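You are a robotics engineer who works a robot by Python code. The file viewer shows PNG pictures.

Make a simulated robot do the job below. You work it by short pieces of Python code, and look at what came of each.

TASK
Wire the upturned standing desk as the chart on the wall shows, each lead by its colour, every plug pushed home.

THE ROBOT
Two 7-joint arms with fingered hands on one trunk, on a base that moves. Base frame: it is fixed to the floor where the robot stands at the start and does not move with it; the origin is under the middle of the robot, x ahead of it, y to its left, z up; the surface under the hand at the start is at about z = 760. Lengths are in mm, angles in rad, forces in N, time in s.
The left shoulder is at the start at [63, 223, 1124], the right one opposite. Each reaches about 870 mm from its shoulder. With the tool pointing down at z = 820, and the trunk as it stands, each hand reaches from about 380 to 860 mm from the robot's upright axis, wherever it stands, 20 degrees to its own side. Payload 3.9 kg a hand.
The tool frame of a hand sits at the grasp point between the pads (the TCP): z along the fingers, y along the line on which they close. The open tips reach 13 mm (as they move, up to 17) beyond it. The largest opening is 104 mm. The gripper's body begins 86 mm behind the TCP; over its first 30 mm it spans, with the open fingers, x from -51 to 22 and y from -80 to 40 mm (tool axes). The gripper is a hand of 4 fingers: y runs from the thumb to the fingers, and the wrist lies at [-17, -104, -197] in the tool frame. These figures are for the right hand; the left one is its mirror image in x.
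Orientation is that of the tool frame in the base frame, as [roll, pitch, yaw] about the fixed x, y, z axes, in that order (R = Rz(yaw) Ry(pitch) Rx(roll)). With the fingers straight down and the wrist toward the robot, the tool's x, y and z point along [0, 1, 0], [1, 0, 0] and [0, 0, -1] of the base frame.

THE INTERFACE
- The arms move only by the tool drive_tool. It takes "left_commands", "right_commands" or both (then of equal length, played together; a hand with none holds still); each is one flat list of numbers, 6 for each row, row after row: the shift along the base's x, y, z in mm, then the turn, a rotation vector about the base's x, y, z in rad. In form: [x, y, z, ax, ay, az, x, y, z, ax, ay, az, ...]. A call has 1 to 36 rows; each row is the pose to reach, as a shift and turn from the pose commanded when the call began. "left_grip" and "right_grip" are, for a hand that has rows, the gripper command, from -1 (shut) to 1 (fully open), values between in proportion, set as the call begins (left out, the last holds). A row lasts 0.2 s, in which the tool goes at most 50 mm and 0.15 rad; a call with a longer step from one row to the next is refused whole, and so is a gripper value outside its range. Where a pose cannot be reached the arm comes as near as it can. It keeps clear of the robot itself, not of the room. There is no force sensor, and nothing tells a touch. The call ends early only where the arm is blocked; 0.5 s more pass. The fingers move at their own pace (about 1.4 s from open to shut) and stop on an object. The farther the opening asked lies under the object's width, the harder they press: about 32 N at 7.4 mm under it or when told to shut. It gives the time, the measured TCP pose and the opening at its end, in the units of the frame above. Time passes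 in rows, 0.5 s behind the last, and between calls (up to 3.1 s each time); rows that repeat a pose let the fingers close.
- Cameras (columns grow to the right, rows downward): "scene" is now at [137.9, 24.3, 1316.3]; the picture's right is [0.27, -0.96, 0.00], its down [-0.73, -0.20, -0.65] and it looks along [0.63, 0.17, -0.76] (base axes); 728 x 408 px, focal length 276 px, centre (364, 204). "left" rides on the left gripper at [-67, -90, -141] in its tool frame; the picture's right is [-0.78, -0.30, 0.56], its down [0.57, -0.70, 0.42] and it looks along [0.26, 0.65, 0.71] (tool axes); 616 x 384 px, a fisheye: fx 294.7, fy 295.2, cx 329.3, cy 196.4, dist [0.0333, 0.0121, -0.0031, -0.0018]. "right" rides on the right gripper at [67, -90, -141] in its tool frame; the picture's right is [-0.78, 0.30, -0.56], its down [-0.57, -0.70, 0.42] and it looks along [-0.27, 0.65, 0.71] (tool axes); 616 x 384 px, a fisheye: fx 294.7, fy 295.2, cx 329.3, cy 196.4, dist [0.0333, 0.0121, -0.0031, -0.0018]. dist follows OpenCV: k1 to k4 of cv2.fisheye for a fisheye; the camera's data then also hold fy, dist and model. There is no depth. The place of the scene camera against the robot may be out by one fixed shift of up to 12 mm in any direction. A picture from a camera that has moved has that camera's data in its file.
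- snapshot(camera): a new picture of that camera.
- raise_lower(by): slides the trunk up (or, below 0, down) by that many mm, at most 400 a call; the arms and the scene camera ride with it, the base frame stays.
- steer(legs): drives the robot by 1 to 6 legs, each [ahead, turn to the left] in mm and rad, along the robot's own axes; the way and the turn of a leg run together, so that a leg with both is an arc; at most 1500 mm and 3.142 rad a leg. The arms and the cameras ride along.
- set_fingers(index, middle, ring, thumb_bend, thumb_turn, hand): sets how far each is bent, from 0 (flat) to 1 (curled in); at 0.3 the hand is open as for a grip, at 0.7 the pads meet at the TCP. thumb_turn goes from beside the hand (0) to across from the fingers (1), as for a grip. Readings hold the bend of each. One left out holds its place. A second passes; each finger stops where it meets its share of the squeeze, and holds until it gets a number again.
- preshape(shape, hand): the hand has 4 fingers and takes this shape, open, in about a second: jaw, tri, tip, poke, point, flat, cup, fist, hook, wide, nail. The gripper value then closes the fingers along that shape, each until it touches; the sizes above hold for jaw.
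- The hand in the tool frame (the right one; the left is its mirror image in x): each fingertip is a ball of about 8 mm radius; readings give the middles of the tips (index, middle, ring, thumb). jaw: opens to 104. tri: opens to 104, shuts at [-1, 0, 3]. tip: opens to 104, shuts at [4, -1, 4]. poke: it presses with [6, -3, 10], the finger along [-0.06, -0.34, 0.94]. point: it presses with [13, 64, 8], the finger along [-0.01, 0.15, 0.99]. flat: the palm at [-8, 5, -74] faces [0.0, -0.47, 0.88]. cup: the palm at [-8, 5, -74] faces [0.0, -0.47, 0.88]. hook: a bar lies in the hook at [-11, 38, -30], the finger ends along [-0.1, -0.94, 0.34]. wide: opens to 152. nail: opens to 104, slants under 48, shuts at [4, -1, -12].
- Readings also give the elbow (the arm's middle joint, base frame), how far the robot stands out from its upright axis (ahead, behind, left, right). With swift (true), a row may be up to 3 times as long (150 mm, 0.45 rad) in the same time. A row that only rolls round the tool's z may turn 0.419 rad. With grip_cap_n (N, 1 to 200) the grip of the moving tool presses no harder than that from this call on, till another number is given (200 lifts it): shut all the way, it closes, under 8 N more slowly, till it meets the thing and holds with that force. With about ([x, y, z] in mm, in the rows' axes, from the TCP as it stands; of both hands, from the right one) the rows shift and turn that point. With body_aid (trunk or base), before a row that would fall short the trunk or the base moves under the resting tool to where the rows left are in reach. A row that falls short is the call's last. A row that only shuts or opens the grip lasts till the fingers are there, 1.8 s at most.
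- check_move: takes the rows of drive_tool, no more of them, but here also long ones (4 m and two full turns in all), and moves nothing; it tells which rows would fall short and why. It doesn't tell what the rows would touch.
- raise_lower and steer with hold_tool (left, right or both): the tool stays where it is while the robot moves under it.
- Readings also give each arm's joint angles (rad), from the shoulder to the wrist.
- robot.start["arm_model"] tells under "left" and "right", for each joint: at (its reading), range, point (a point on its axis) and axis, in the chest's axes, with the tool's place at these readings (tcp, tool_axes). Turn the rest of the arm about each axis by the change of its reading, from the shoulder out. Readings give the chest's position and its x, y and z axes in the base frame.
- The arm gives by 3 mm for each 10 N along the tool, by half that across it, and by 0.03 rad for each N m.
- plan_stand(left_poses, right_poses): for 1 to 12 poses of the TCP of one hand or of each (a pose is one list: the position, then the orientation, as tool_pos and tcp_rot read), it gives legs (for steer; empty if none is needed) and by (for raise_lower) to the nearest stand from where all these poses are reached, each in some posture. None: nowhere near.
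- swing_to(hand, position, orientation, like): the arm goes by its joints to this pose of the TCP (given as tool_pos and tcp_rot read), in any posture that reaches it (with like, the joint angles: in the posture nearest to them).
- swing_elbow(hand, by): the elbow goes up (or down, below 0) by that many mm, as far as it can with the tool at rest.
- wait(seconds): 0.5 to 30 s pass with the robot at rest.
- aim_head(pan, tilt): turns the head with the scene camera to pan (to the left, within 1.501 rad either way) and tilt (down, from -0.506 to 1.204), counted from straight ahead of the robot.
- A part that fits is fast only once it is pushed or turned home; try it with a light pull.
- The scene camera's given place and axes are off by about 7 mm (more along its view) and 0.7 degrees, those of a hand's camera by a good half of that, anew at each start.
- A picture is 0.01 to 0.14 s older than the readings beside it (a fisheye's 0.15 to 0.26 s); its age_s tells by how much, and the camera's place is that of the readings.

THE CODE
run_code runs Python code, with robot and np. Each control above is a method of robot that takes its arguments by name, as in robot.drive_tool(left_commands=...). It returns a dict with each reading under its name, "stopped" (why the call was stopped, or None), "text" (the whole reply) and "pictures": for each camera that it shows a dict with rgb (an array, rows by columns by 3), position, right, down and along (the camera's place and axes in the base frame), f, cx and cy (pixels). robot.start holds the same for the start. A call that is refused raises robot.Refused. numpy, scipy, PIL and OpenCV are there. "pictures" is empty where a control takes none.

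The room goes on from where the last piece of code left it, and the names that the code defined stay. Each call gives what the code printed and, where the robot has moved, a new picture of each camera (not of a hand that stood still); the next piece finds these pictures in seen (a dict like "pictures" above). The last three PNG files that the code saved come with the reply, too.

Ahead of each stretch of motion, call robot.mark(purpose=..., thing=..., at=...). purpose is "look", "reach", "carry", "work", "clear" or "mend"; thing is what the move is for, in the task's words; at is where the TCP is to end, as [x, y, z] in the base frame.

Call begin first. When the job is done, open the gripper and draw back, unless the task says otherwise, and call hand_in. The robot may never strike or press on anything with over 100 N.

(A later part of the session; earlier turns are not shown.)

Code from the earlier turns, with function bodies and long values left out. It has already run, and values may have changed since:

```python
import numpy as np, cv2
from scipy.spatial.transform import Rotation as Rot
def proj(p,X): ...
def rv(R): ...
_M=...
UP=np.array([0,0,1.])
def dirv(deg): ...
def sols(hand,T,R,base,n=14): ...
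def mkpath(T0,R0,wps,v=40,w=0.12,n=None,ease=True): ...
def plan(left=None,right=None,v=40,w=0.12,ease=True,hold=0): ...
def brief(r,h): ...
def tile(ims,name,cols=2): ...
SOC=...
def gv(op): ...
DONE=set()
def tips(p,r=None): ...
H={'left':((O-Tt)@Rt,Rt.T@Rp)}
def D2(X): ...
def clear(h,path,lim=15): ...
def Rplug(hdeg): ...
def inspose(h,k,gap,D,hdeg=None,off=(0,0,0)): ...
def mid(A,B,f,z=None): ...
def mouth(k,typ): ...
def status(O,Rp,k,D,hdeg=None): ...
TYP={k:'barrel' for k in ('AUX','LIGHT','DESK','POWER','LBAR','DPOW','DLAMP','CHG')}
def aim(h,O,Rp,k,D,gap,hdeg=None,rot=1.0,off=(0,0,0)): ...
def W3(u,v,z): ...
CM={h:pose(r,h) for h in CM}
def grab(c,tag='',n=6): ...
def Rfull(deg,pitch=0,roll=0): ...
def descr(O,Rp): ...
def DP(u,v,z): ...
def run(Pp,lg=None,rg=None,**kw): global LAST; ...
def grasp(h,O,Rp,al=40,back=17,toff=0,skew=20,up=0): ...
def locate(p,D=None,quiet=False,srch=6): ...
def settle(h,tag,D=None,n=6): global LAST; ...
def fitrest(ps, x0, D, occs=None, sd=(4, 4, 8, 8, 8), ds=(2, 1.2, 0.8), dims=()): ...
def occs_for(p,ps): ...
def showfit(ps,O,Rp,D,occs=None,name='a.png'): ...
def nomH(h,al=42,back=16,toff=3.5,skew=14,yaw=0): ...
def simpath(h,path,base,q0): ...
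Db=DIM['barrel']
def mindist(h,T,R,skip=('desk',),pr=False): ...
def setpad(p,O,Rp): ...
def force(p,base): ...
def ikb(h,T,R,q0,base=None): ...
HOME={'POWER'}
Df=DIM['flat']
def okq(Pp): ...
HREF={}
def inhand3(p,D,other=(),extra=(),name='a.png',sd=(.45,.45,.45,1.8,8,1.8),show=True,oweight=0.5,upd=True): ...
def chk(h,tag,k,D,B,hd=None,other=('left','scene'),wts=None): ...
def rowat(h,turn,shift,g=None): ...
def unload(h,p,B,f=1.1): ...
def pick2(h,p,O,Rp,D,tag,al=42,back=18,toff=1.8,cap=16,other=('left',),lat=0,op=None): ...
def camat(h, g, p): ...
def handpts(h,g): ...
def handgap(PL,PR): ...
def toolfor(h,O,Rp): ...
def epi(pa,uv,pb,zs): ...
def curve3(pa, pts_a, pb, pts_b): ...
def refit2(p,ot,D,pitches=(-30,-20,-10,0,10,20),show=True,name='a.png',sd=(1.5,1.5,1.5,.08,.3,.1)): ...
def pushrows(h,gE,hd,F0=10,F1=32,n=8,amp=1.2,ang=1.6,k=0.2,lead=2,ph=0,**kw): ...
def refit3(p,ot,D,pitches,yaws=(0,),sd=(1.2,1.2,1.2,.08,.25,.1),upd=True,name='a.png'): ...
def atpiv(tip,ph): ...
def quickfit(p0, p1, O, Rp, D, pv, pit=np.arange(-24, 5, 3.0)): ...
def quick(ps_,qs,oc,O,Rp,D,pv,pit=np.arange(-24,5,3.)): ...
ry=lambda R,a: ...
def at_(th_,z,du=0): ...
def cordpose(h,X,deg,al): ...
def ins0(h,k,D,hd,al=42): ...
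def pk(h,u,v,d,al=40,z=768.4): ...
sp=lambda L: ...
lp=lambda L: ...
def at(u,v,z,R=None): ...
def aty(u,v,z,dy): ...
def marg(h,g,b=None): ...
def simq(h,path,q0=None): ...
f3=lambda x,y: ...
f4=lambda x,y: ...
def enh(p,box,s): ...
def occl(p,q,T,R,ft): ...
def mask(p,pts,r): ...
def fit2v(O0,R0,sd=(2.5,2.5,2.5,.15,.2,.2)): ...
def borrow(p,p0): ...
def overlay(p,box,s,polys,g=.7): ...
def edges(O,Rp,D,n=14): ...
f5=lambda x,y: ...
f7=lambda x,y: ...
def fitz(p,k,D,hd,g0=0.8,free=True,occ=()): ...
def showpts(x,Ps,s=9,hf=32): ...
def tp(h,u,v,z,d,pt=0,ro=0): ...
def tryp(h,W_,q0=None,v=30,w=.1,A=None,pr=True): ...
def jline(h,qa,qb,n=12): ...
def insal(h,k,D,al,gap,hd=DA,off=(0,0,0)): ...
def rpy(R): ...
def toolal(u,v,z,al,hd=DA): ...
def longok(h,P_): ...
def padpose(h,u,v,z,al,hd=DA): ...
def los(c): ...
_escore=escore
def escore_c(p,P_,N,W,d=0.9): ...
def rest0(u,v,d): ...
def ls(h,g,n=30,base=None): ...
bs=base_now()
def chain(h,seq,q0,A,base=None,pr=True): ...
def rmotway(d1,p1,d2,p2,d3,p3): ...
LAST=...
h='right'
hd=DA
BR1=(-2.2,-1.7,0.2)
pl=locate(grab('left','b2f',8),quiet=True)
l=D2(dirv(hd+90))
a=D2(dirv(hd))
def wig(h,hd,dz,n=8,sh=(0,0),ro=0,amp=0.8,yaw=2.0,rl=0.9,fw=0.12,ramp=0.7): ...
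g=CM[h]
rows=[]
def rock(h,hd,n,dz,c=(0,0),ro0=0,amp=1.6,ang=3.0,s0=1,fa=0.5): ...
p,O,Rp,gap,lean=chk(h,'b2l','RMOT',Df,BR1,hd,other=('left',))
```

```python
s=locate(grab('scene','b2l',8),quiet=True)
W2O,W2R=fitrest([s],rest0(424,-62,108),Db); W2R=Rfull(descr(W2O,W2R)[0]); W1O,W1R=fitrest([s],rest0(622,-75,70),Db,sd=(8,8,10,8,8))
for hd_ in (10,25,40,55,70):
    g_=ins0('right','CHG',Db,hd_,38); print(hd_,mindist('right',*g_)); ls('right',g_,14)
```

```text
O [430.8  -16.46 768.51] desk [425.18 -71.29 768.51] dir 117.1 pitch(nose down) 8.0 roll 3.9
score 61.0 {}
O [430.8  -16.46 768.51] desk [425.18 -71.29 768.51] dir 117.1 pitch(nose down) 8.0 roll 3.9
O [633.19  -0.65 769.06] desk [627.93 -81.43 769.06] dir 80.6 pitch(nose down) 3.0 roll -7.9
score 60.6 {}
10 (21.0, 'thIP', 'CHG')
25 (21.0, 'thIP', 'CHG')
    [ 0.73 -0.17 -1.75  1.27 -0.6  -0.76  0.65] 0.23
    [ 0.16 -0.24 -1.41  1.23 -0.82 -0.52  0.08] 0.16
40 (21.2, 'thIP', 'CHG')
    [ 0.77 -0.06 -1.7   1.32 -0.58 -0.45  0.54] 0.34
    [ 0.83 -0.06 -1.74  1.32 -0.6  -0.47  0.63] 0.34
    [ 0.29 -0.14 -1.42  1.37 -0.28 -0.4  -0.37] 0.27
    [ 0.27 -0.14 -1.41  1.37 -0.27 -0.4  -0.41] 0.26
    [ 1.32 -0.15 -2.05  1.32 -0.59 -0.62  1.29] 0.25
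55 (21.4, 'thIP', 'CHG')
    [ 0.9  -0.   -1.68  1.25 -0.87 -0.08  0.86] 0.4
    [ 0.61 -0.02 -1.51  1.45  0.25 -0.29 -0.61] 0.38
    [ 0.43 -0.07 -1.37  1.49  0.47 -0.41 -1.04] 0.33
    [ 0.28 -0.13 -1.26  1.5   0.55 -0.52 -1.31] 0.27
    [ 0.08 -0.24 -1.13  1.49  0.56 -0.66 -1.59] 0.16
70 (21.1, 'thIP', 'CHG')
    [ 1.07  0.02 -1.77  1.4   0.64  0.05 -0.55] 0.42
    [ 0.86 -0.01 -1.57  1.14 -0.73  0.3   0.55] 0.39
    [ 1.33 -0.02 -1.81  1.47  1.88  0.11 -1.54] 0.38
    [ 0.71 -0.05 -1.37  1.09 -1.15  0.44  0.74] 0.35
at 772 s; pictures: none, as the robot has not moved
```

```python
Hsave=H['right']; H['right']=nomH('right',40,18,3.5); hdC=45
gU=unload(h,p,BR1,0.95); b1=(gU[0]-dirv(hd)*45+UP*14,gU[1]); b2=(gU[0]-dirv(hd)*90+UP*80,gU[1])
hW=grasp(h,W2O+UP*22,W2R,40,18,3.5,14)
toW=[b1,b2,tp(h,620,-190,900,170,35),tp(h,480,-100,850,130,8),hW]
for vv in [(135,3,170,15,205,55,hdC+180,85),(130,10,160,40,195,75,hdC+180,90),(140,0,185,5,215,40,hdC+180,80)]:
    print(vv); car=[tp(h,430,-50,800,120,3),tp(h,440,80,830,*vv[:2]),tp(h,450,250,860,*vv[2:4]),tp(h,460,420,870,*vv[4:6]),tp(h,465,520,855,*vv[6:]),inspose(h,'CHG',8,Db,hdC)]
    chain(h,[('toW',toW),('pick',[grasp(h,W2O,W2R,40,18,3.5,14)]),('CHG',car)],LAST['right_joint angles'],gU)
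gC=inspose(h,'CHG',0,Db,hdC); H['right']=Hsave
X=SOC['CHG']+UP*3; Xs,rs=handpts('right',gC); rc=camat('right',gC,p); vd=X-rc['position']; vd[2]=0; vd/=np.linalg.norm(vd); print('right cam',D2(rc['position']))
out=[]
for u in (430,480,530,580):
  for v in (640,690,740):
    for z in (880,930):
      for hd_ in (-60,-35,-10):
        for al in (45,65):
            Wg=grasp('left',DP(u,v,z),Rplug(hd_),al,0,0,14); c=camat('left',Wg,pl); px=proj(c,X); px2=proj(c,SOC['DLAMP'])
            if not(330<px[0]<580 and 30<px[1]<200 or 375<px[0]<580 and 30<px[1]<350): continue
            q,o=ikb('left',*Wg,np.array([0.2,0.9,-0.8,1.8,0,0,0.5])); rg=_M['left'][5]; m_=min((q-rg[:,0]).min(),(rg[:,1]-q).min())
            if o: out.append((round(float(np.linalg.norm(proj(c,X+vd)-px)),2),(u,v,z,hd_,al),D2(c['position']).round(0).tolist(),px.round(0).tolist(),px2.round(0).tolist(),round(los(c['position'])),handgap([Wg],[gC]),round(m_,2),mindist('left',*Wg)[0]))
out=[o for o in out if o[7]>0.35 and o[6]>70 and o[5]>5]; out.sort(key=lambda o:-o[0])
for o in out[:10]: print(o)
```

```text
(135, 3, 170, 15, 205, 55, 225, 85)
   toW 28 fail 0 margin 0.20 65 [-0.15  1.79 -1.04  2.31  1.22  0.22  0.63]
   pick 1 fail 0 margin 0.27 73 [-0.14  1.71 -1.06  2.25  1.19  0.2   0.62]
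   CHG 31 fail 10 margin 0.10 89 [ 1.81 -0.29 -1.96  1.49  2.76  0.67 -1.77]
(130, 10, 160, 40, 195, 75, 225, 90)
   toW 28 fail 0 margin 0.20 65 [-0.15  1.79 -1.04  2.31  1.22  0.22  0.63]
   pick 1 fail 0 margin 0.27 73 [-0.14  1.71 -1.06  2.25  1.19  0.2   0.62]
   CHG 31 fail 28 margin 0.10 89 [ 1.8  -0.28 -1.95  1.49  2.76  0.67 -1.78]
(140, 0, 185, 5, 215, 40, 225, 80)
   toW 28 fail 0 margin 0.20 65 [-0.15  1.79 -1.04  2.31  1.22  0.22  0.63]
   pick 1 fail 0 margin 0.27 73 [-0.14  1.71 -1.06  2.25  1.19  0.2   0.62]
   CHG 33 fail 6 margin 0.10 89 [ 1.81 -0.29 -1.96  1.49  2.76  0.67 -1.77]
right cam [382.73 366.84 853.04]
(0.85, (530, 640, 880, -10, 65), [424.0, 752.0, 975.0], [415.0, 136.0], [341.0, 284.0], 10, 72, np.float64(0.68), 89.7)
(0.82, (530, 640, 930, -10, 65), [424.0, 752.0, 1025.0], [449.0, 153.0], [376.0, 287.0], 8, 94, np.float64(0.5), 99)
(0.82, (580, 640, 880, -10, 45), [451.0, 759.0, 923.0], [438.0, 54.0], [401.0, 243.0], 13, 97, np.float64(0.85), 82.5)
(0.8, (580, 640, 880, -10, 65), [474.0, 752.0, 975.0], [444.0, 90.0], [365.0, 254.0], 10, 107, np.float64(0.83), 80.7)
(0.79, (580, 640, 930, -10, 65), [474.0, 752.0, 1025.0], [477.0, 113.0], [401.0, 260.0], 8, 127, np.float64(0.7), 99)
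(0.74, (430, 640, 930, -35, 45), [363.0, 802.0, 973.0], [431.0, 248.0], [418.0, 385.0], 12, 88, np.float64(0.45), 99)
(0.74, (430, 690, 880, -10, 65), [324.0, 802.0, 975.0], [348.0, 187.0], [298.0, 297.0], 12, 106, np.float64(0.45), 99)
(0.73, (430, 640, 930, -35, 65), [381.0, 786.0, 1025.0], [385.0, 264.0], [352.0, 395.0], 9, 87, np.float64(0.41), 99)
(0.73, (480, 690, 880, -10, 65), [374.0, 802.0, 975.0], [370.0, 153.0], [313.0, 276.0], 11, 103, np.float64(0.62), 99)
(0.72, (530, 690, 930, -10, 45), [401.0, 809.0, 973.0], [444.0, 101.0], [413.0, 243.0], 12, 129, np.float64(0.37), 99)
at 772 s; pictures: none, as the robot has not moved
```

```python
H['right']=nomH('right',40,18,3.5); gW=grasp(h,W2O,W2R,40,18,3.5,14)
S_=[x for x in sols(h,*gW,bs,40) if x[2]>0.15]; res=[]; S2=[]
for x in S_:
    if all(np.abs(x[0]-y).max()>0.5 for y in S2): S2.append(x[0])
VV=[(135,3,170,15,205,55,None,85),(140,0,185,5,215,40,None,80),(150,-5,200,0,225,25,None,70),(125,15,150,45,190,80,None,90),(150,0,205,20,235,60,None,90),(120,20,130,60,170,90,None,90)]
for hdC in (40,60):
  for q0 in S2:
    for i,vv in enumerate(VV):
        car=[tp(h,430,-50,800,120,3),tp(h,440,80,830,*vv[:2]),tp(h,450,250,860,*vv[2:4]),tp(h,460,420,870,*vv[4:6]),tp(h,465,520,855,hdC+180,vv[7]),inspose(h,'CHG',8,Db,hdC)]
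        q,fail,mm,worst=simpath(h,mkpath(*gW,car,50,.16),bs,q0); res.append((round(mm-len(fail),2),hdC,i,q0.round(2),q.round(2)))
res.sort(key=lambda r:-r[0])
for r in res[:12]: print(r)
H['right']=Hsave
```

```text
(np.float64(0.31), 60, 2, array([-0.66,  1.46, -0.53,  2.05, -0.07,  0.22,  1.69]), array([ 0.89, -0.  , -1.53,  1.21, -1.32,  0.15,  1.25]))
(np.float64(0.3), 60, 4, array([-0.66,  1.46, -0.53,  2.05, -0.07,  0.22,  1.69]), array([ 1.45, -0.08, -1.9 ,  1.2 , -1.71, -0.2 ,  2.32]))
(np.float64(0.25), 60, 1, array([-0.66,  1.46, -0.53,  2.05, -0.07,  0.22,  1.69]), array([ 0.94,  0.  , -1.6 ,  1.22, -1.14,  0.09,  1.14]))
(np.float64(0.22), 60, 4, array([-0.68,  0.22,  0.36,  1.87, -1.85,  1.28,  2.58]), array([ 0.31, -0.18, -0.98,  1.21, -2.03,  0.64,  1.12]))
(np.float64(0.19), 60, 2, array([-0.57,  1.57, -0.65,  2.16,  0.51,  0.16,  1.18]), array([ 0.98,  0.01, -1.69,  1.27, -0.75,  0.01,  0.82]))
(np.float64(0.18), 60, 1, array([-0.68,  0.22,  0.36,  1.87, -1.85,  1.28,  2.58]), array([ 0.34, -0.17, -1.01,  1.21, -2.  ,  0.62,  1.14]))
(np.float64(0.15), 40, 4, array([-0.57,  1.57, -0.65,  2.16,  0.51,  0.16,  1.18]), array([ 1.08, -0.07, -1.86,  1.37, -0.5 , -0.54,  0.87]))
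(np.float64(0.15), 60, 4, array([-0.57,  1.57, -0.65,  2.16,  0.51,  0.16,  1.18]), array([ 0.97,  0.01, -1.71,  1.33, -0.39, -0.05,  0.45]))
(np.float64(0.14), 40, 2, array([-0.68,  0.11,  0.28,  2.22,  1.09, -1.37, -0.24]), array([ 0.27, -0.15, -1.39,  1.43, -0.17, -0.48, -0.5 ]))
(np.float64(0.14), 40, 4, array([-0.68,  0.11,  0.28,  2.22,  1.09, -1.37, -0.24]), array([ 0.12, -0.21, -1.32,  1.44, -0.1 , -0.5 , -0.76]))
(np.float64(0.14), 40, 2, array([-0.57,  1.57, -0.65,  2.16,  0.51,  0.16,  1.18]), array([ 1.68, -0.26, -2.2 ,  1.37, -0.46, -0.7 ,  1.65]))
(np.float64(0.14), 60, 4, array([-0.68,  0.11,  0.28,  2.22,  1.09, -1.37, -0.24]), array([ 0.39, -0.11, -1.25,  1.53,  0.71, -0.59, -1.34]))
at 772 s; pictures: none, as the robot has not moved
```

```python
H['right']=nomH('right',40,18,3.5)
toW=[b1,b2,tp(h,660,-215,900,185,42),tp(h,545,-135,865,155,10),tp(h,450,-85,825,124,2),hW]
for hdC in (50,55,60):
  for vv in [(150,-5,200,0,225,25,None,70),(150,0,205,10,232,45,None,85),(160,0,210,5,235,35,None,75)]:
    car=[tp(h,430,-50,800,122,2),tp(h,440,80,830,*vv[:2]),tp(h,450,250,860,*vv[2:4]),tp(h,460,420,870,*vv[4:6]),tp(h,465,520,855,hdC+180,vv[7]),inspose(h,'CHG',8,Db,hdC)]
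    print(hdC,vv,chain(h,[('toW',toW),('pick',[gW]),('CHG',car)],LAST['right_joint angles'],gU,pr=False))
chain(h,[('toW',toW)],LAST['right_joint angles'],gU)
H['right']=Hsave
WgL=grasp('left',DP(580,655,905),Rplug(-10),56,0,0,14)
WL=[(DP(680,120,940),mid(CM['left'],WgL,.2)[1]),(DP(600,400,990),mid(CM['left'],WgL,.6)[1]),(DP(565,620,960),mid(CM['left'],WgL,.95)[1]),WgL]
P_,q,fail,mm=tryp('left',WL,v=36,w=.12); clear('left',P_,40); print(np.degrees(rv(WgL[1]@CM['left'][1].T)))
```

```text
50 (150, -5, 200, 0, 225, 25, None, 70) [(0, np.float64(0.21739114793858194)), (0, np.float64(0.2832598906356365)), (0, np.float64(0.14917901413644508))]
50 (150, 0, 205, 10, 232, 45, None, 85) [(0, np.float64(0.21739114793858194)), (0, np.float64(0.2832598906356365)), (2, np.float64(0.10000000000000009))]
50 (160, 0, 210, 5, 235, 35, None, 75) [(0, np.float64(0.21739114793858194)), (0, np.float64(0.2832598906356365)), (0, np.float64(0.12632741975150408))]
55 (150, -5, 200, 0, 225, 25, None, 70) [(0, np.float64(0.21739114793858194)), (0, np.float64(0.2832598906356365)), (0, np.float64(0.15041215801224883))]
55 (150, 0, 205, 10, 232, 45, None, 85) [(0, np.float64(0.21739114793858194)), (0, np.float64(0.2832598906356365)), (2, np.float64(0.10000000000000009))]
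55 (160, 0, 210, 5, 235, 35, None, 75) [(0, np.float64(0.21739114793858194)), (0, np.float64(0.2832598906356365)), (0, np.float64(0.1264038642645362))]
60 (150, -5, 200, 0, 225, 25, None, 70) [(0, np.float64(0.21739114793858194)), (0, np.float64(0.2832598906356365)), (0, np.float64(0.15054874941025886))]
60 (150, 0, 205, 10, 232, 45, None, 85) [(0, np.float64(0.21739114793858194)), (0, np.float64(0.2832598906356365)), (2, np.float64(0.10000000000000009))]
60 (160, 0, 210, 5, 235, 35, None, 75) [(0, np.float64(0.21739114793858194)), (0, np.float64(0.2832598906356365)), (0, np.float64(0.12632741975150408))]
   toW 30 fail 0 margin 0.22 65 [-0.36  1.76 -0.83  2.3   1.13  0.19  0.71]
23 fail [] margin 0.30 worst 144 [ 0.45  1.83 -1.38  1.5   0.09  1.12  0.11]
clear left []
[ 72.52 -79.15 -76.68]
at 772 s; pictures: none, as the robot has not moved
```

```python
gU=unload(h,p,BR1,0.95); b0=(gU[0]-dirv(hd)*22+UP*7,gU[1]); b1=(gU[0]-dirv(hd)*48+UP*20,gU[1]); b2=(gU[0]-dirv(hd)*95+UP*90+dirv(hd+90)*15,gU[1])
PR=[gU,gU]+mkpath(*gU,[b0],11,.13,ease=False)+mkpath(*b0,[b1,b2],16,.13); clear(h,PR,15)
PL=mkpath(*CM['left'],WL,36,.12); PR=PR+[PR[-1]]*(len(PL)-len(PR)); print(len(PL),handgap(PL,PR)); assert okq({'left':PL,'right':PR}) is True
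robot.mark(purpose='clear',thing='let go of the blue plug in RIGHT MOTOR; left hand out of the way',at=[float(x) for x in b2[0]])
run(plan(right=[gU],v=6,ease=False)); run({'left':PL,'right':PR},rg=gv(34)); DONE.add('RMOT'); HOME.add('RMOT')
p=settle(h,'b2m'); pl=settle('left','b2m')
P1=fitz(p,'RMOT',Df,hd); P2=fitz(pl,'DLAMP',Db,-13); P3=fitz(pl,'DPOW',Db,25)
tile([showpts(p,[P1],10,32),showpts(pl,[P2,P3],8,45)],'a.png',2)
```

```text
clear right [(6.2, ('cam', 'SENSOR'), 1), (9.3, ('thIP', 'RMOT'), 0)]
23 213
right pos [ 845.  -173.7  821.7] err [0.01 0.02 1.09] rot err mrad [-2.  3.  5.] open 8.1 idx [ 8.3 10.1  3.8] thumb [ -1.1 -17.7   3.2] elbow [367.1, -219.4, 1055.3] q [0.328, 0.934, -0.625, 0.84, -0.206, 0.777, 0.19] chest z 1219.7
left pos [493.1 724.  908.6] err [ 0.1   0.51 -1.63] rot err mrad [-1. -3. -2.] open 29.5 idx [-9.4 21.7  3.4] thumb [  0.9 -21.9   3. ] elbow [164.8, 701.8, 1271.7] q [0.435, 1.826, -1.356, 1.491, 0.08, 1.129, 0.11] chest z 1220.6
right pos [ 748.4 -171.6  911.2] err [-0.45 -0.63  0.59] rot err mrad [-2.  3.  4.] open 36.1 idx [ 9.3 25.2  3.8] thumb [ -0.2 -26.7   2.6] elbow [255.7, -294.1, 1113.4] q [-0.216, 1.23, -0.258, 1.538, -0.178, 0.555, 0.281] chest z 1220.6
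locate right 176 med px 0.07 2 dev [ 0.4 -0.9 -1.3 -1.1  0.5  0.5] sd [0.09 0.08 0.11]
vis-cmd (u,v,z) [-2.11 -1.27  0.18] rot mrad [0.1 3.5 2.2]
locate left 152 med px 0.14 1 dev [-1.4 -2.6  3.1 -3.9  3.3  1.8] sd [0.18 0.15 0.26]
vis-cmd (u,v,z) [-1.7  -2.35  4.08] rot mrad [-4.4  2.8  2.5]
b2m RMOT gap 0.53 side 0.46 lean 1.2 yaw 11.8
b2m DLAMP gap 1.17 side 0.52 lean 1.1 yaw -19.1
b2m DPOW gap 0.20 side 0.93 lean 2.1 yaw 33.6
at 778 s; pictures: scene, right, left, a.png
```

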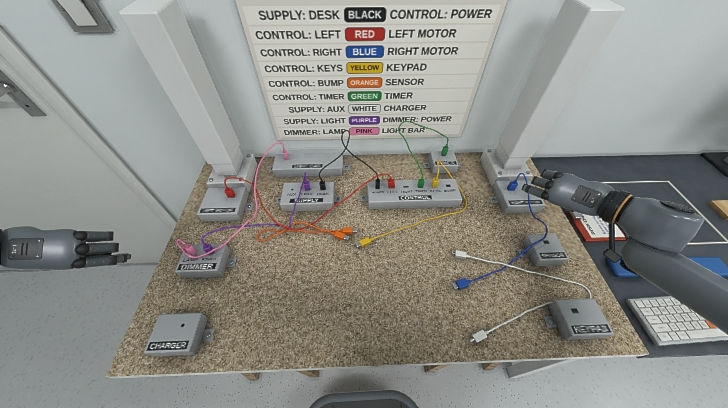

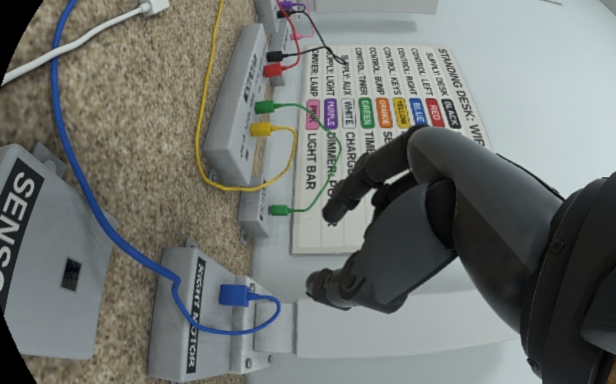

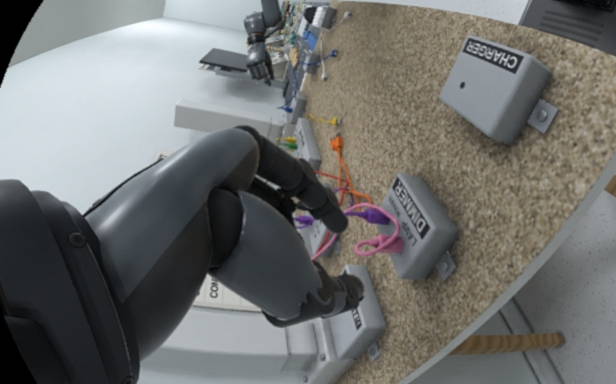

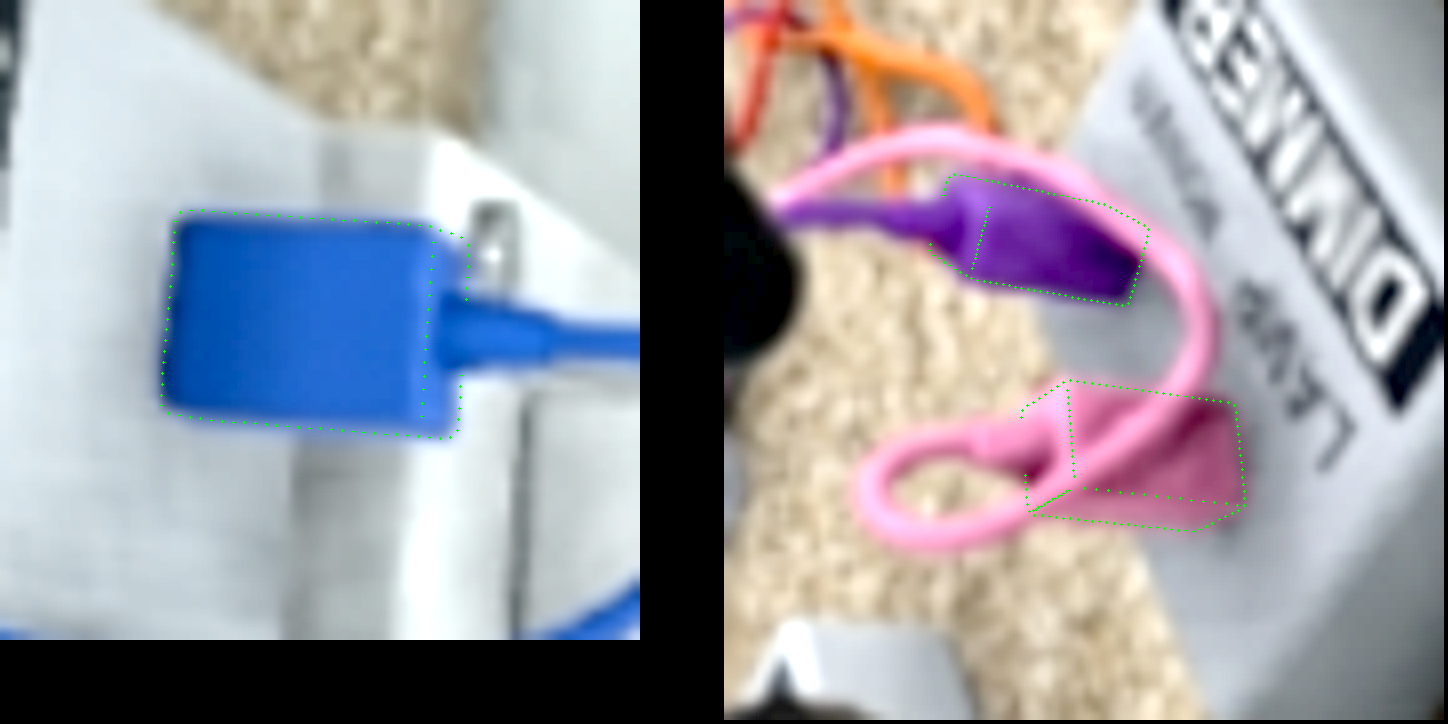

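```python
escore=escore_c
try: fitz(pl,'DLAMP',Db,-15); fitz(pl,'DPOW',Db,28)
finally: escore=_escore
qA=np.array(LAST['right_joint angles']); hov2=(hW[0]+UP*18,hW[1]); qT,o=ikb(h,*hov2,np.array([-0.7,1.42,-0.45,2.1,-0.1,0.15,1.75])); print(o,qT.round(2)); J=jline(h,qA,qT,14); clear(h,J,40)
print([D2(g[0]).round().astype(int).tolist() for g in J]); print([round(min(x[2]-r for x,r in zip(*handpts('right',g_)))) for g_ in J])
```

```text
b2m DLAMP gap 1.19 side 0.48 lean 0.8 yaw -20.7
b2m DPOW gap 0.63 side 0.34 lean 1.1 yaw 34.2
True [-0.86  1.54 -0.31  2.14 -0.08  0.22  1.76]
clear right []
[[721, -267, 908], [703, -258, 895], [684, -247, 882], [665, -237, 870], [645, -225, 859], [625, -213, 849], [604, -201, 840], [583, -188, 832], [562, -175, 825], [540, -162, 820], [519, -148, 815], [497, -135, 812], [476, -121, 810], [455, -107, 810], [435, -93, 810]]
[893, 880, 867, 855, 844, 834, 825, 817, 810, 805, 800, 797, 795, 795, 795]
at 778 s; pictures: none, as the robot has not moved
```

```python
def swing(h,g,like):
    global LAST
    r=robot.swing_to(hand=h,position=[float(x) for x in g[0]],orientation=[float(x) for x in Rot.from_matrix(g[1]).as_euler('xyz')],like=[float(x) for x in like])
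    LAST=r; CM[h]=g; brief(r,h); print(r['stopped']); return r
robot.mark(purpose='reach',thing='white plug for CHARGER',at=[float(x) for x in gW[0]])
hov2=(hW[0]+UP*2-W3(-3,2,2.2),hW[1]); swing(h,hov2,qT)
p=settle(h,'w2e'); oc=occs_for(p,[p]); O,Rp=fitrest([p],[W2O[0],W2O[1],117,0,0],Db,oc,sd=(4,4,8,5,3)); showfit([p],O,Rp,Db,oc)
```

```text
right pos [445.1 -38.6 793.3] err [ 0.47  0.31 -0.69] rot err mrad [ 2.  4. -5.] open 36.1 idx [ 9.3 25.2  3.8] thumb [ -0.2 -26.7   2.6] elbow [202.9, -314.8, 1208.1] q [-0.74, 1.511, -0.449, 2.098, -0.007, 0.216, 1.67] chest z 1223.2
None
locate right 416 med px 0.12 2 dev [ -1.1  -0.3  -0.7  -4.8 -15.6   6.7] sd [0.06 0.06 0.08]
locate right 419 med px 0.11 1 dev [-0.3  0.3  0.3  1.5 -0.6 -1. ] sd [0.06 0.06 0.08]
vis-cmd (u,v,z) [-3.76  0.92  2.35] rot mrad [ 1.8  1.6 -2.8]
O [430.15 -16.05 768.58] desk [424.58 -70.8  768.58] dir 119.4 pitch(nose down) 3.0 roll -3.0
score 48.7 {}
at 781 s; pictures: scene, right, a.png
```

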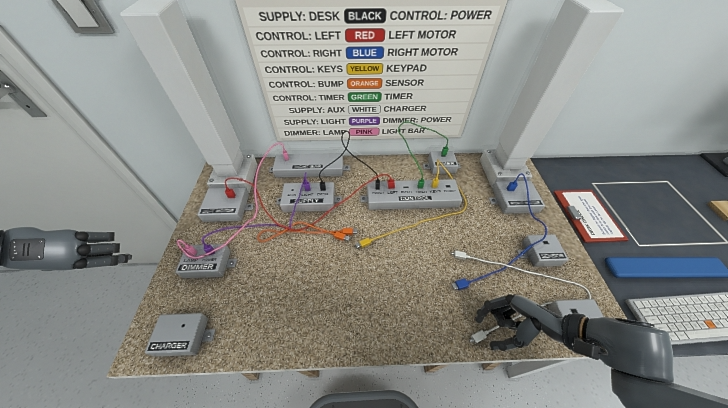

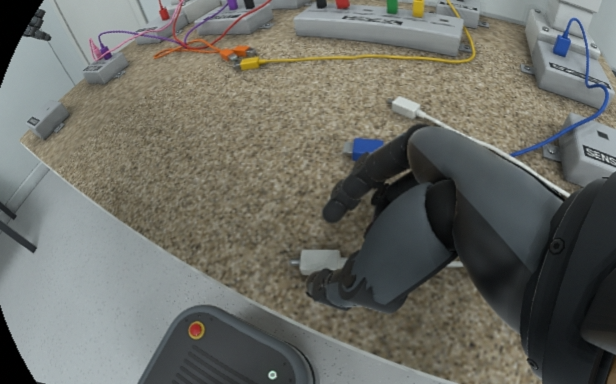

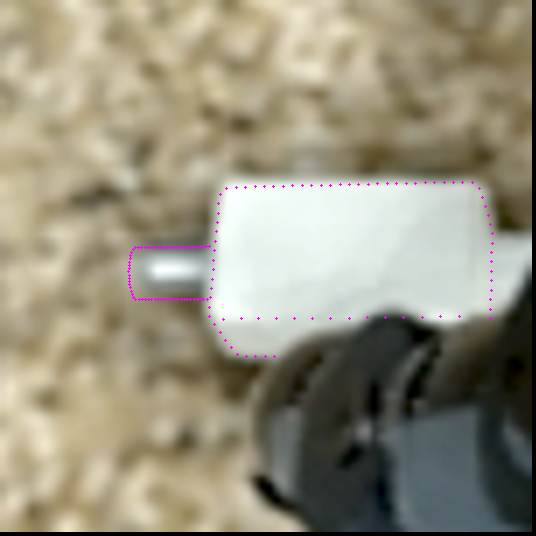

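```python
Rp=Rfull(119,2,0)
p,O2,R2=pick2(h,p,O,Rp,Db,'w2f',39,back=18.5,toff=2.2,cap=19,other=(),op=26)
```

```text
shift [  1.02   1.48 -24.46] turn [-2.74 -1.51  2.03]
right pos [444.8 -37.5 770.4] err [-0.66 -0.18  0.87] rot err mrad [-3.  5.  1.] open 27.1 idx [ 9.3 19.8  3.8] thumb [  0.2 -22.2   3.2] elbow [207.7, -313.1, 1192.2] q [-0.609, 1.477, -0.583, 2.049, -0.054, 0.176, 1.639] chest z 1223.3
right pos [444.5 -36.9 771. ] err [-0.96  0.42  1.47] rot err mrad [-4.  7.  1.] open 18.3 idx [ 8.  15.3  3.7] thumb [  1.  -18.4   2.6] elbow [208.7, -311.5, 1193.4] q [-0.609, 1.48, -0.585, 2.053, -0.052, 0.175, 1.642] chest z 1223.4
right pos [446.2 -36.4 771.6] err [0.74 0.92 2.07] rot err mrad [-2.  2.  2.] open 13.3 idx [ 7.7 10.8  3.1] thumb [ -1.2 -15.1   1.9] elbow [210.7, -312.5, 1193.5] q [-0.614, 1.477, -0.579, 2.054, -0.054, 0.175, 1.639] chest z 1223.4
locate right 399 med px 0.11 {} dev [-1.5 -0.7 -0.3  0.2  5.4 -0.5] sd [0.05 0.06 0.08]
vis-cmd (u,v,z) [-4.99  1.29  3.43] rot mrad [ 0.4  6.9 -0.2]
O [428.78 -16.87 768.83] desk [423.12 -71.43 768.83] dir 120.8 pitch(nose down) 3.1 roll -3.8
PAD [[-18.02 -12.59   3.01]
 [-19.28  14.78   3.77]]
at 784 s; pictures: scene, right, a.png
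```

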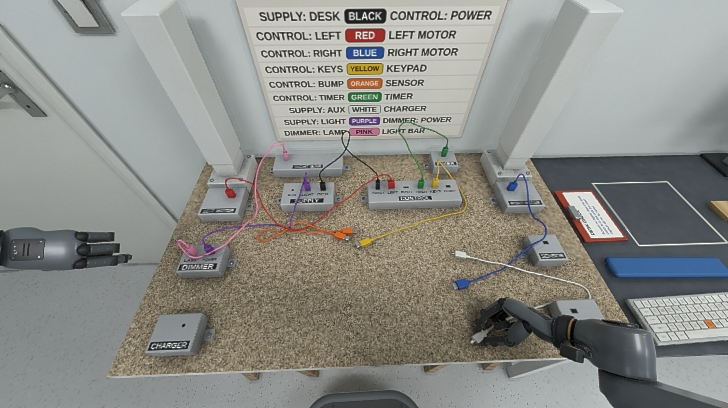

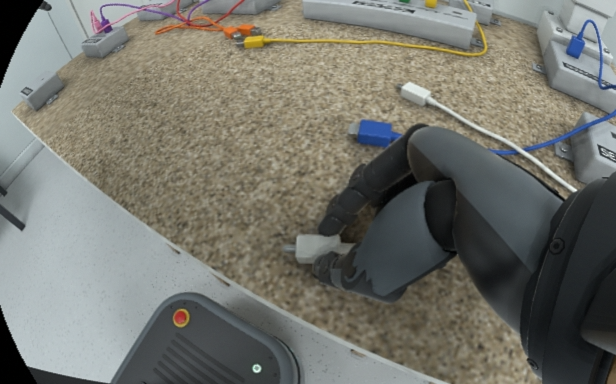

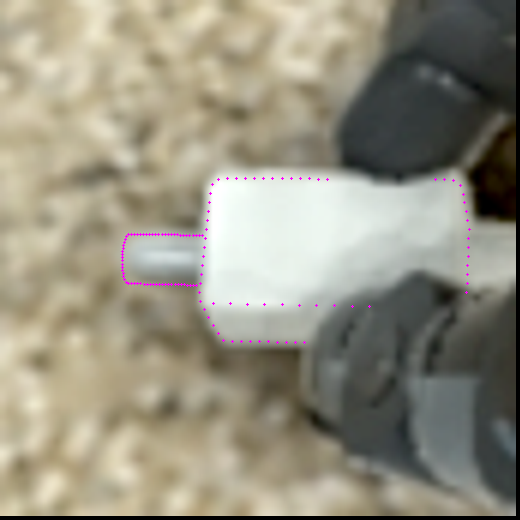

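```python
BRc=(-3.5,0.5,2.0)
for hdC,vv in [(55,(150,-5,200,0,225,25,None,70)),(55,(150,0,195,5,222,32,None,75)),(60,(150,0,200,5,228,30,None,75)),(48,(150,-5,200,0,222,25,None,70))]:
    gH=inspose(h,'CHG',9,Db,hdC); gH=(gH[0]-W3(*BRc),gH[1])
    car=[tp(h,428,-62,802,123,2),tp(h,450,70,850,*vv[:2]),tp(h,465,240,875,*vv[2:4]),tp(h,465,410,875,*vv[4:6]),tp(h,466,515,855,hdC+180,vv[7]),inspose(h,'CHG',25,Db,hdC),gH]
    P_,q,fail,mm=tryp(h,car,v=40,w=.135); clear(h,P_[2:],25); print(okq({h:P_}) if len(P_)<=36 else '',handgap([CM['left']]*len(P_),P_))
print([(round(max(D2(x)[0]+r for x,r in zip(*handpts('right',g_)))),round(D2(g_[0])[1])) for g_ in P_])
```

```text
27 fail [] margin 0.29 worst 98 [ 1.   -0.01 -1.48  1.31 -2.56  0.19  2.65]
clear right []
True 100
26 fail [] margin 0.10 worst 98 [ 1.05 -0.01 -1.51  1.33 -2.69  0.2   2.84]
clear right []
True 107
26 fail [] margin 0.25 worst 98 [ 1.33 -0.06 -1.87  1.19 -1.55 -0.19  2.08]
clear right []
True 108
26 fail [24] margin 0.10 worst 98 [ 0.74 -0.04 -1.33  1.36 -2.76  0.35  2.58]
clear right []
True 99
[(499, -87), (510, -59), (528, -22), (559, 15), (591, 52), (613, 82), (634, 111), (653, 140), (671, 169), (687, 198), (700, 227), (703, 260), (693, 300), (681, 340), (668, 380), (655, 419), (634, 437), (613, 453), (592, 470), (572, 486), (553, 503), (536, 519), (518, 525), (503, 531), (496, 535), (499, 534)]
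at 784 s; pictures: scene
```

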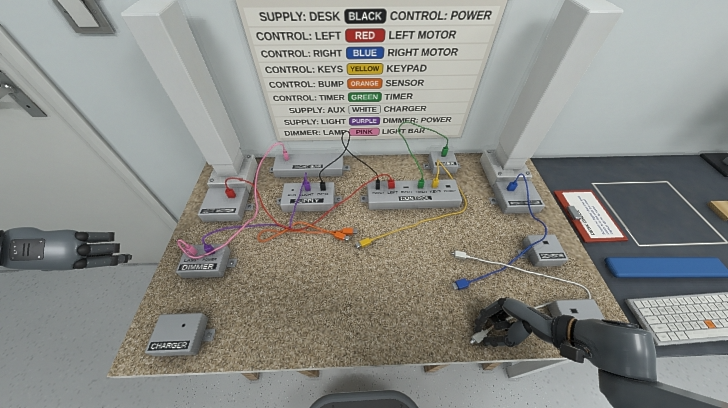

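```python
qA=np.array(LAST['right_joint angles']); res=[]; r_=np.random.default_rng(1)
for it in range(140):
    hdC=r_.choice([35,42,50,70,80]); d1,p1,d2,p2,d3,p3,p4=r_.uniform([135,-8,170,-5,195,10,60],[165,15,215,35,245,70,90]); ro=r_.uniform(-15,15,3)
    gH=inspose(h,'CHG',9,Db,hdC); gH=(gH[0]-W3(*BRc),gH[1])
    car=[tp(h,428,-62,802,123,2),tp(h,450,70,850,d1,p1,ro[0]),tp(h,465,240,875,d2,p2,ro[1]),tp(h,465,410,875,d3,p3,ro[2]),tp(h,466,515,855,hdC+180,p4),gH]
    P_=mkpath(*CM[h],car,60,.2); q,fail,mm,worst=simpath(h,P_,bs,qA); res.append((min(mm,.3)+min(abs(q[5]),.5)*.6-len(fail)-len(P_)*0.01,hdC,round(mm,2),len(P_),np.round([d1,p1,d2,p2,d3,p3,p4]),ro.round(),q.round(2),car))
res.sort(key=lambda r:-r[0])
for r in res[:8]: print(r[1:7])
```

```text
(np.int64(80), np.float64(0.28), 21, array([149.,  -0., 214.,  -1., 230.,  22.,  88.]), array([ 0., -1., -8.]), array([ 0.77, -0.08, -1.35,  1.02, -1.09,  0.6 ,  0.72]))
(np.int64(80), np.float64(0.25), 18, array([152.,  13., 209.,  32., 242.,  45.,  75.]), array([-14., -12.,   1.]), array([ 0.82, -0.06, -1.41,  1.03, -0.98,  0.55,  0.69]))
(np.int64(80), np.float64(0.27), 21, array([152.,  10., 199.,  19., 208.,  17.,  61.]), array([-14.,  -8.,   2.]), array([ 0.83, -0.06, -1.42,  1.04, -0.96,  0.55,  0.68]))
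(np.int64(80), np.float64(0.25), 20, array([137.,  -1., 174.,  11., 224.,  15.,  74.]), array([  2.,   2., -14.]), array([ 0.88, -0.04, -1.5 ,  1.05, -0.82,  0.5 ,  0.62]))
(np.int64(70), np.float64(0.33), 19, array([151.,  -3., 205.,   6., 241.,  41.,  69.]), array([-10.,  -0.,  -4.]), array([ 0.74, -0.03, -1.38,  1.14, -1.24,  0.38,  0.94]))
(np.int64(70), np.float64(0.29), 18, array([148.,   3., 206.,  21., 223.,  62.,  66.]), array([-12.,  -3., -11.]), array([ 0.76, -0.03, -1.4 ,  1.14, -1.21,  0.37,  0.93]))
(np.int64(80), np.float64(0.23), 20, array([136.,  -1., 199.,   8., 225.,  32.,  86.]), array([-10., -14., -12.]), array([ 0.87, -0.05, -1.47,  1.05, -0.86,  0.51,  0.64]))
(np.int64(80), np.float64(0.21), 20, array([154.,   5., 173.,  -3., 206.,  18.,  90.]), array([-15.,  -4., -13.]), array([ 0.77, -0.08, -1.34,  1.02, -1.1 ,  0.6 ,  0.72]))
at 784 s; pictures: none, as the robot has not moved
```

```python
hdC=70; car=res[4][7]; assert res[4][1]==70
P_=mkpath(*CM[h],car,36,.125); print(len(P_),okq({h:P_}))
robot.mark(purpose='carry',thing='white plug to CHARGER',at=[float(x) for x in inspose(h,'CHG',0,Db,hdC)[0]])
run(plan(right=car[:3],v=36,w=.125))
```

```text
29 True
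right pos [449.6 306.9 880.3] err [-1.56 -0.01 -0.03] rot err mrad [-2.  1. -2.] open 13.9 idx [ 8.1 12.1  2.4] thumb [  2.2 -14.2   3. ] elbow [526.0, -67.3, 1150.2] q [1.192, 0.625, -1.553, 1.545, -1.054, 0.995, 2.608] chest z 1217.3
at 788 s; pictures: scene, right
```

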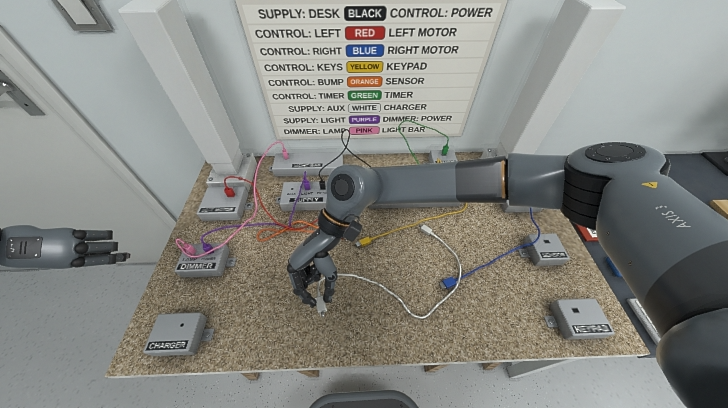

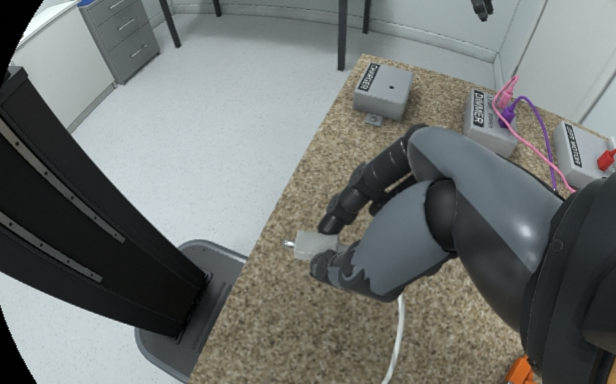

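```python
gH=car[-1]; W_=[(car[3][0]+UP*25,car[3][1]),car[4],(gH[0]+UP*14,gH[1]),gH]
P_,q,fail,mm=tryp(h,W_,v=32,w=.125); assert okq({h:P_}) is True
run({h:P_})
p=settle(h,'w2g',Db); pl=locate(grab('left','w2g',8))
O,Rp=refit3(p,[pl],Db,(-20,-10,0,10)); status(O,Rp,'CHG',Db,hdC)
```

```text
16 fail [] margin 0.36 worst 126 [ 0.72 -0.04 -1.35  1.14 -1.29  0.41  0.96]
right pos [396.6 589.2 837.3] err [-1.46 -0.1  -0.91] rot err mrad [-1. -3.  4.] open 12.3 idx [ 8.6 11.   3.5] thumb [  1.5 -16.4   3.5] elbow [417.9, 63.6, 1002.1] q [0.724, -0.03, -1.356, 1.143, -1.285, 0.4, 0.958] chest z 1217.3
locate right 36 med px 0.12 {'CHG': [0.2, -0.5]} dev [ 0.6 -1.5 -0.3 -0.6 -2.3  0. ] sd [0.14 0.08 0.14]
vis-cmd (u,v,z) [-2.52 -1.97  1.07] rot mrad [-0.9 -2.9  2. ]
locate left 81 med px 0.16 1 dev [-1.3 -1.7  0.8  1.2  1.3  1. ] sd [0.21 0.21 0.35]
38.7 [  3. -12.  -1.] [array([-17.6, -11.4,   5.4]), array([-17.1,  16.9,   5. ])]
38.5 [ 4. -4. -4.] [array([-17.6, -11.6,   4.6]), array([-18.6,  16.7,   4. ])]
37.3 [  0. -17.   0.] [array([-18.1, -12.4,   3.2]), array([-16.5,  15.9,   3.9])]
35.1 [ 4.  1. -2.] [array([-18.4, -10.4,   4.5]), array([-18. ,  17.9,   4. ])]
O [394.26 588.36 814.67] desk [466.1  533.25 814.67] dir -117.7 pitch(nose down) 78.0 roll -4.9
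tip - socket (u,v,z) [-2.84 -5.18  6.81] tilt about (u,v,z) deg [-9.98  6.64 -2.85]
at 792 s; pictures: scene, right, a.png
```

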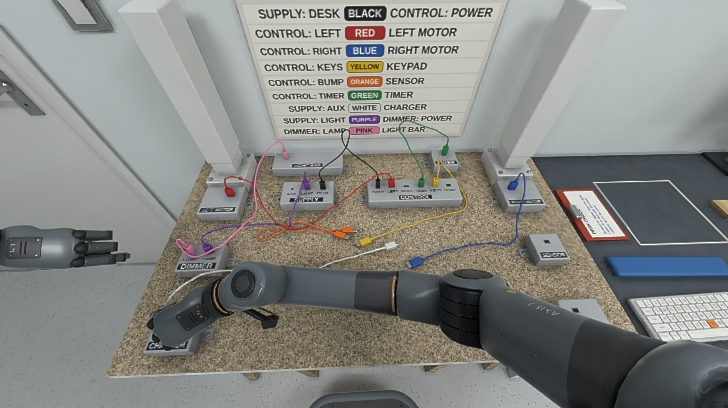

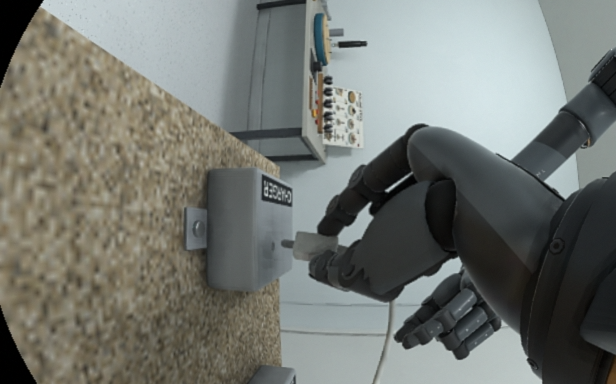

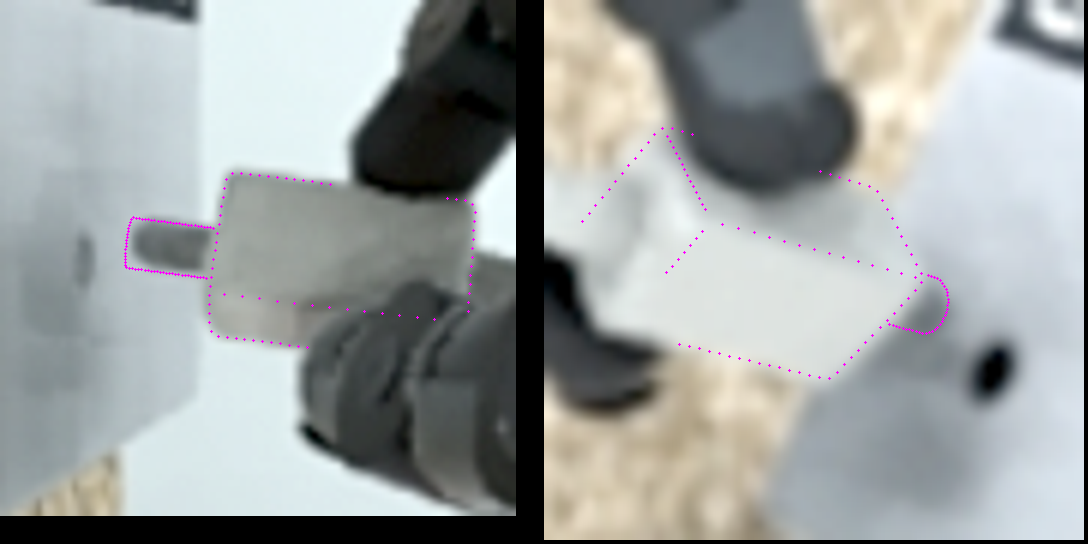

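```python
hd=hdC; HREF[h]=H[h]; setpad(p,O,Rp)
O,Rp=inhand3(p,Db,other=[pl],sd=(1,1,1,3,6,3),show=False,oweight=1); status(O,Rp,'CHG',Db,hd)
g=aim(h,O,Rp,'CHG',Db,3.2,hd); clear(h,[g,(g[0]-UP*13,g[1])],25); P_,q,fail,mm=tryp(h,[g,(g[0]-UP*13,g[1])],v=4,w=.05)
run(plan(right=[g],v=4,w=.07))
p=settle(h,'w2h',Db); pl=locate(grab('left','w2h',8),quiet=True)
O,Rp=inhand3(p,Db,other=[pl],extra=mouth('CHG',TYP['CHG']),sd=(1,1,1,3,6,3),oweight=1); status(O,Rp,'CHG',Db,hd)
```

```text
PAD [[-17.64 -11.41   5.42]
 [-17.13  16.89   5.03]]
starts [(80.9, 0.2), (81.0, 3.0), (80.4, 5.7)] pivot shift [ 0.26 -0.08 -0.15] turn [-0.11  3.   -1.56]
tip - socket (u,v,z) [-2.77 -3.43  6.63] tilt about (u,v,z) deg [-6.6   6.56 -2.93]
clear right [(11.4, ('thIP', 'CHG'), 1), (16.6, ('idxDIP', 'CHG'), 1)]
9 fail [] margin 0.32 worst 89 [ 0.53 -0.08 -1.25  1.07 -1.21  0.48  0.51]
right pos [396.4 589.2 835.2] err [-0.73  0.28  0.24] rot err mrad [-1. -3. -1.] open 12.3 idx [ 8.6 11.   3.5] thumb [  0.4 -15.4   2.8] elbow [390.4, 54.0, 986.1] q [0.602, -0.038, -1.333, 1.126, -1.114, 0.405, 0.525] chest z 1221.0
locate right 33 med px 0.2 {} dev [-0.2 -3.1 -0.6 -6.7  6.6 -2.4] sd [0.12 0.08 0.13]
locate right 38 med px 0.13 {} dev [ 1.  -2.4 -1.8 -0.4 -2.3  0.1] sd [0.1  0.07 0.11]
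vis-cmd (u,v,z) [-1.73 -1.36  0.33] rot mrad [-2.7 -3.7 -4.6]
starts [(88.1, 2.7), (88.1, 2.7), (87.8, 4.1)] pivot shift [-0.3   0.4   0.01] turn [-2.46  2.66  0.17]
tip - socket (u,v,z) [ 1.56 -0.07  3.47] tilt about (u,v,z) deg [-1.19 -1.33  2.03]
at 793 s; pictures: scene, right, a.png
```

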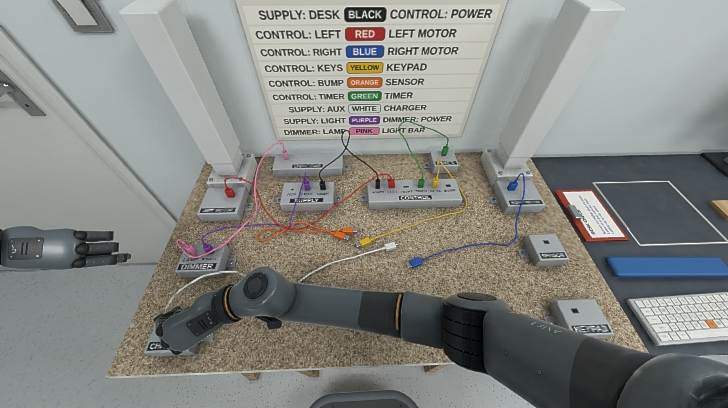

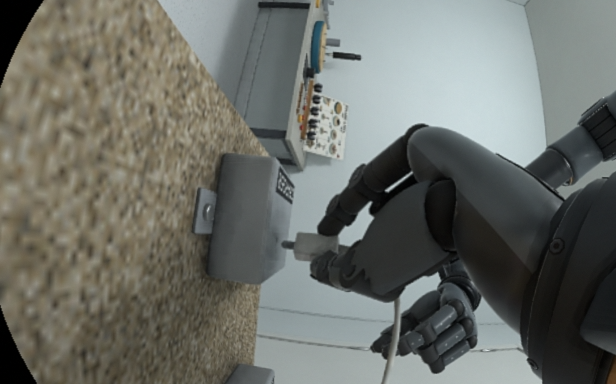

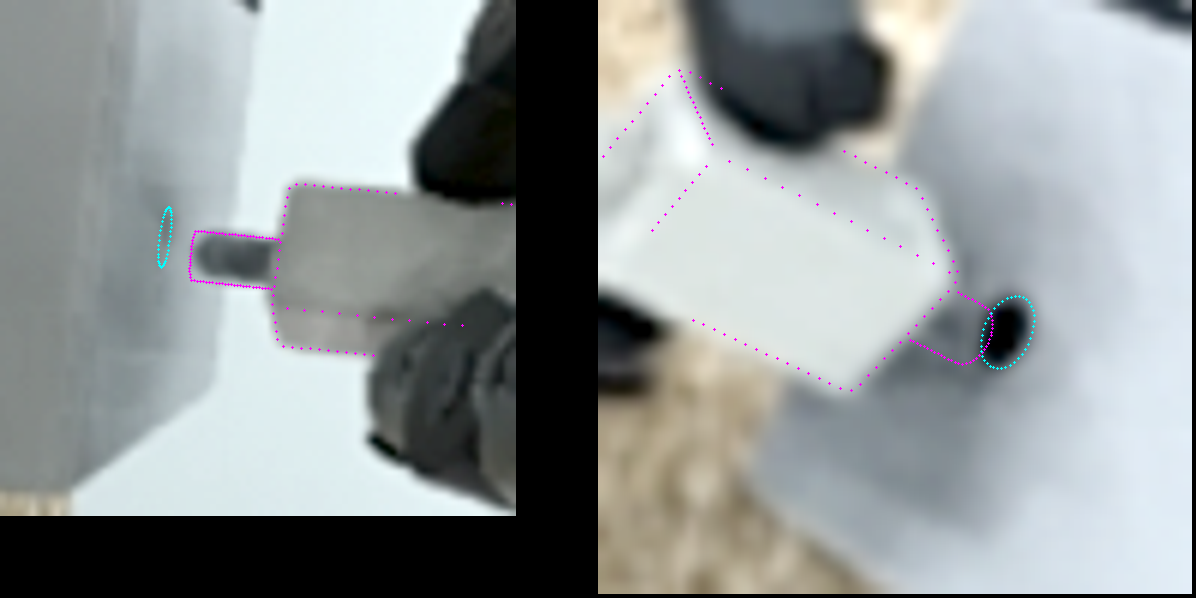

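```python
robot.mark(purpose='work',thing='white plug into CHARGER',at=[float(x) for x in CM[h][0]-UP*13])
BR1=(-2.0,-1.6,0.6)
g1=aim(h,O,Rp,'CHG',Db,1.6,hd,rot=0.7); g2=(g1[0]-UP*6.0,g1[1])
run({h:[g1,g1]+mkpath(*g1,[g2],2.0,.1,ease=False)})
p=settle(h,'w2i',Db); pl=locate(grab('left','w2i',8),quiet=True); force(p,BR1)
O,Rp=inhand3(p,Db,other=[pl],extra=mouth('CHG',TYP['CHG']),sd=(1,1,1,3,6,3),oweight=1); status(O,Rp,'CHG',Db,hd)
```

```text
right pos [395.6 588.4 828.1] err [-0.48  0.02  1.06] rot err mrad [ 2. -2.  6.] open 11.6 idx [ 8.6 11.   3.5] thumb [  0.3 -14.7   3.6] elbow [392.1, 51.1, 983.8] q [0.606, -0.03, -1.388, 1.127, -0.953, 0.354, 0.412] chest z 1219.8
locate right 36 med px 0.13 {} dev [-0.  -3.  -1.6 -0.5 -1.5 -1.4] sd [0.09 0.06 0.1 ]
vis-cmd (u,v,z) [-2.51 -1.36  1.66] rot mrad [ 2.  -2.3  3.6]
give [-0.51  0.24  1.06] force on hand (u,v,z) [-3.  3.  6.]
starts [(89.7, 2.2), (89.7, 2.7), (89.7, 2.7)] pivot shift [-1.22  0.6   0.3 ] turn [-3.24  2.68  2.79]
tip - socket (u,v,z) [ 0.23 -0.74 -2.22] tilt about (u,v,z) deg [-1.29 -2.63  1.92]
at 795 s; pictures: scene, right, a.png
```

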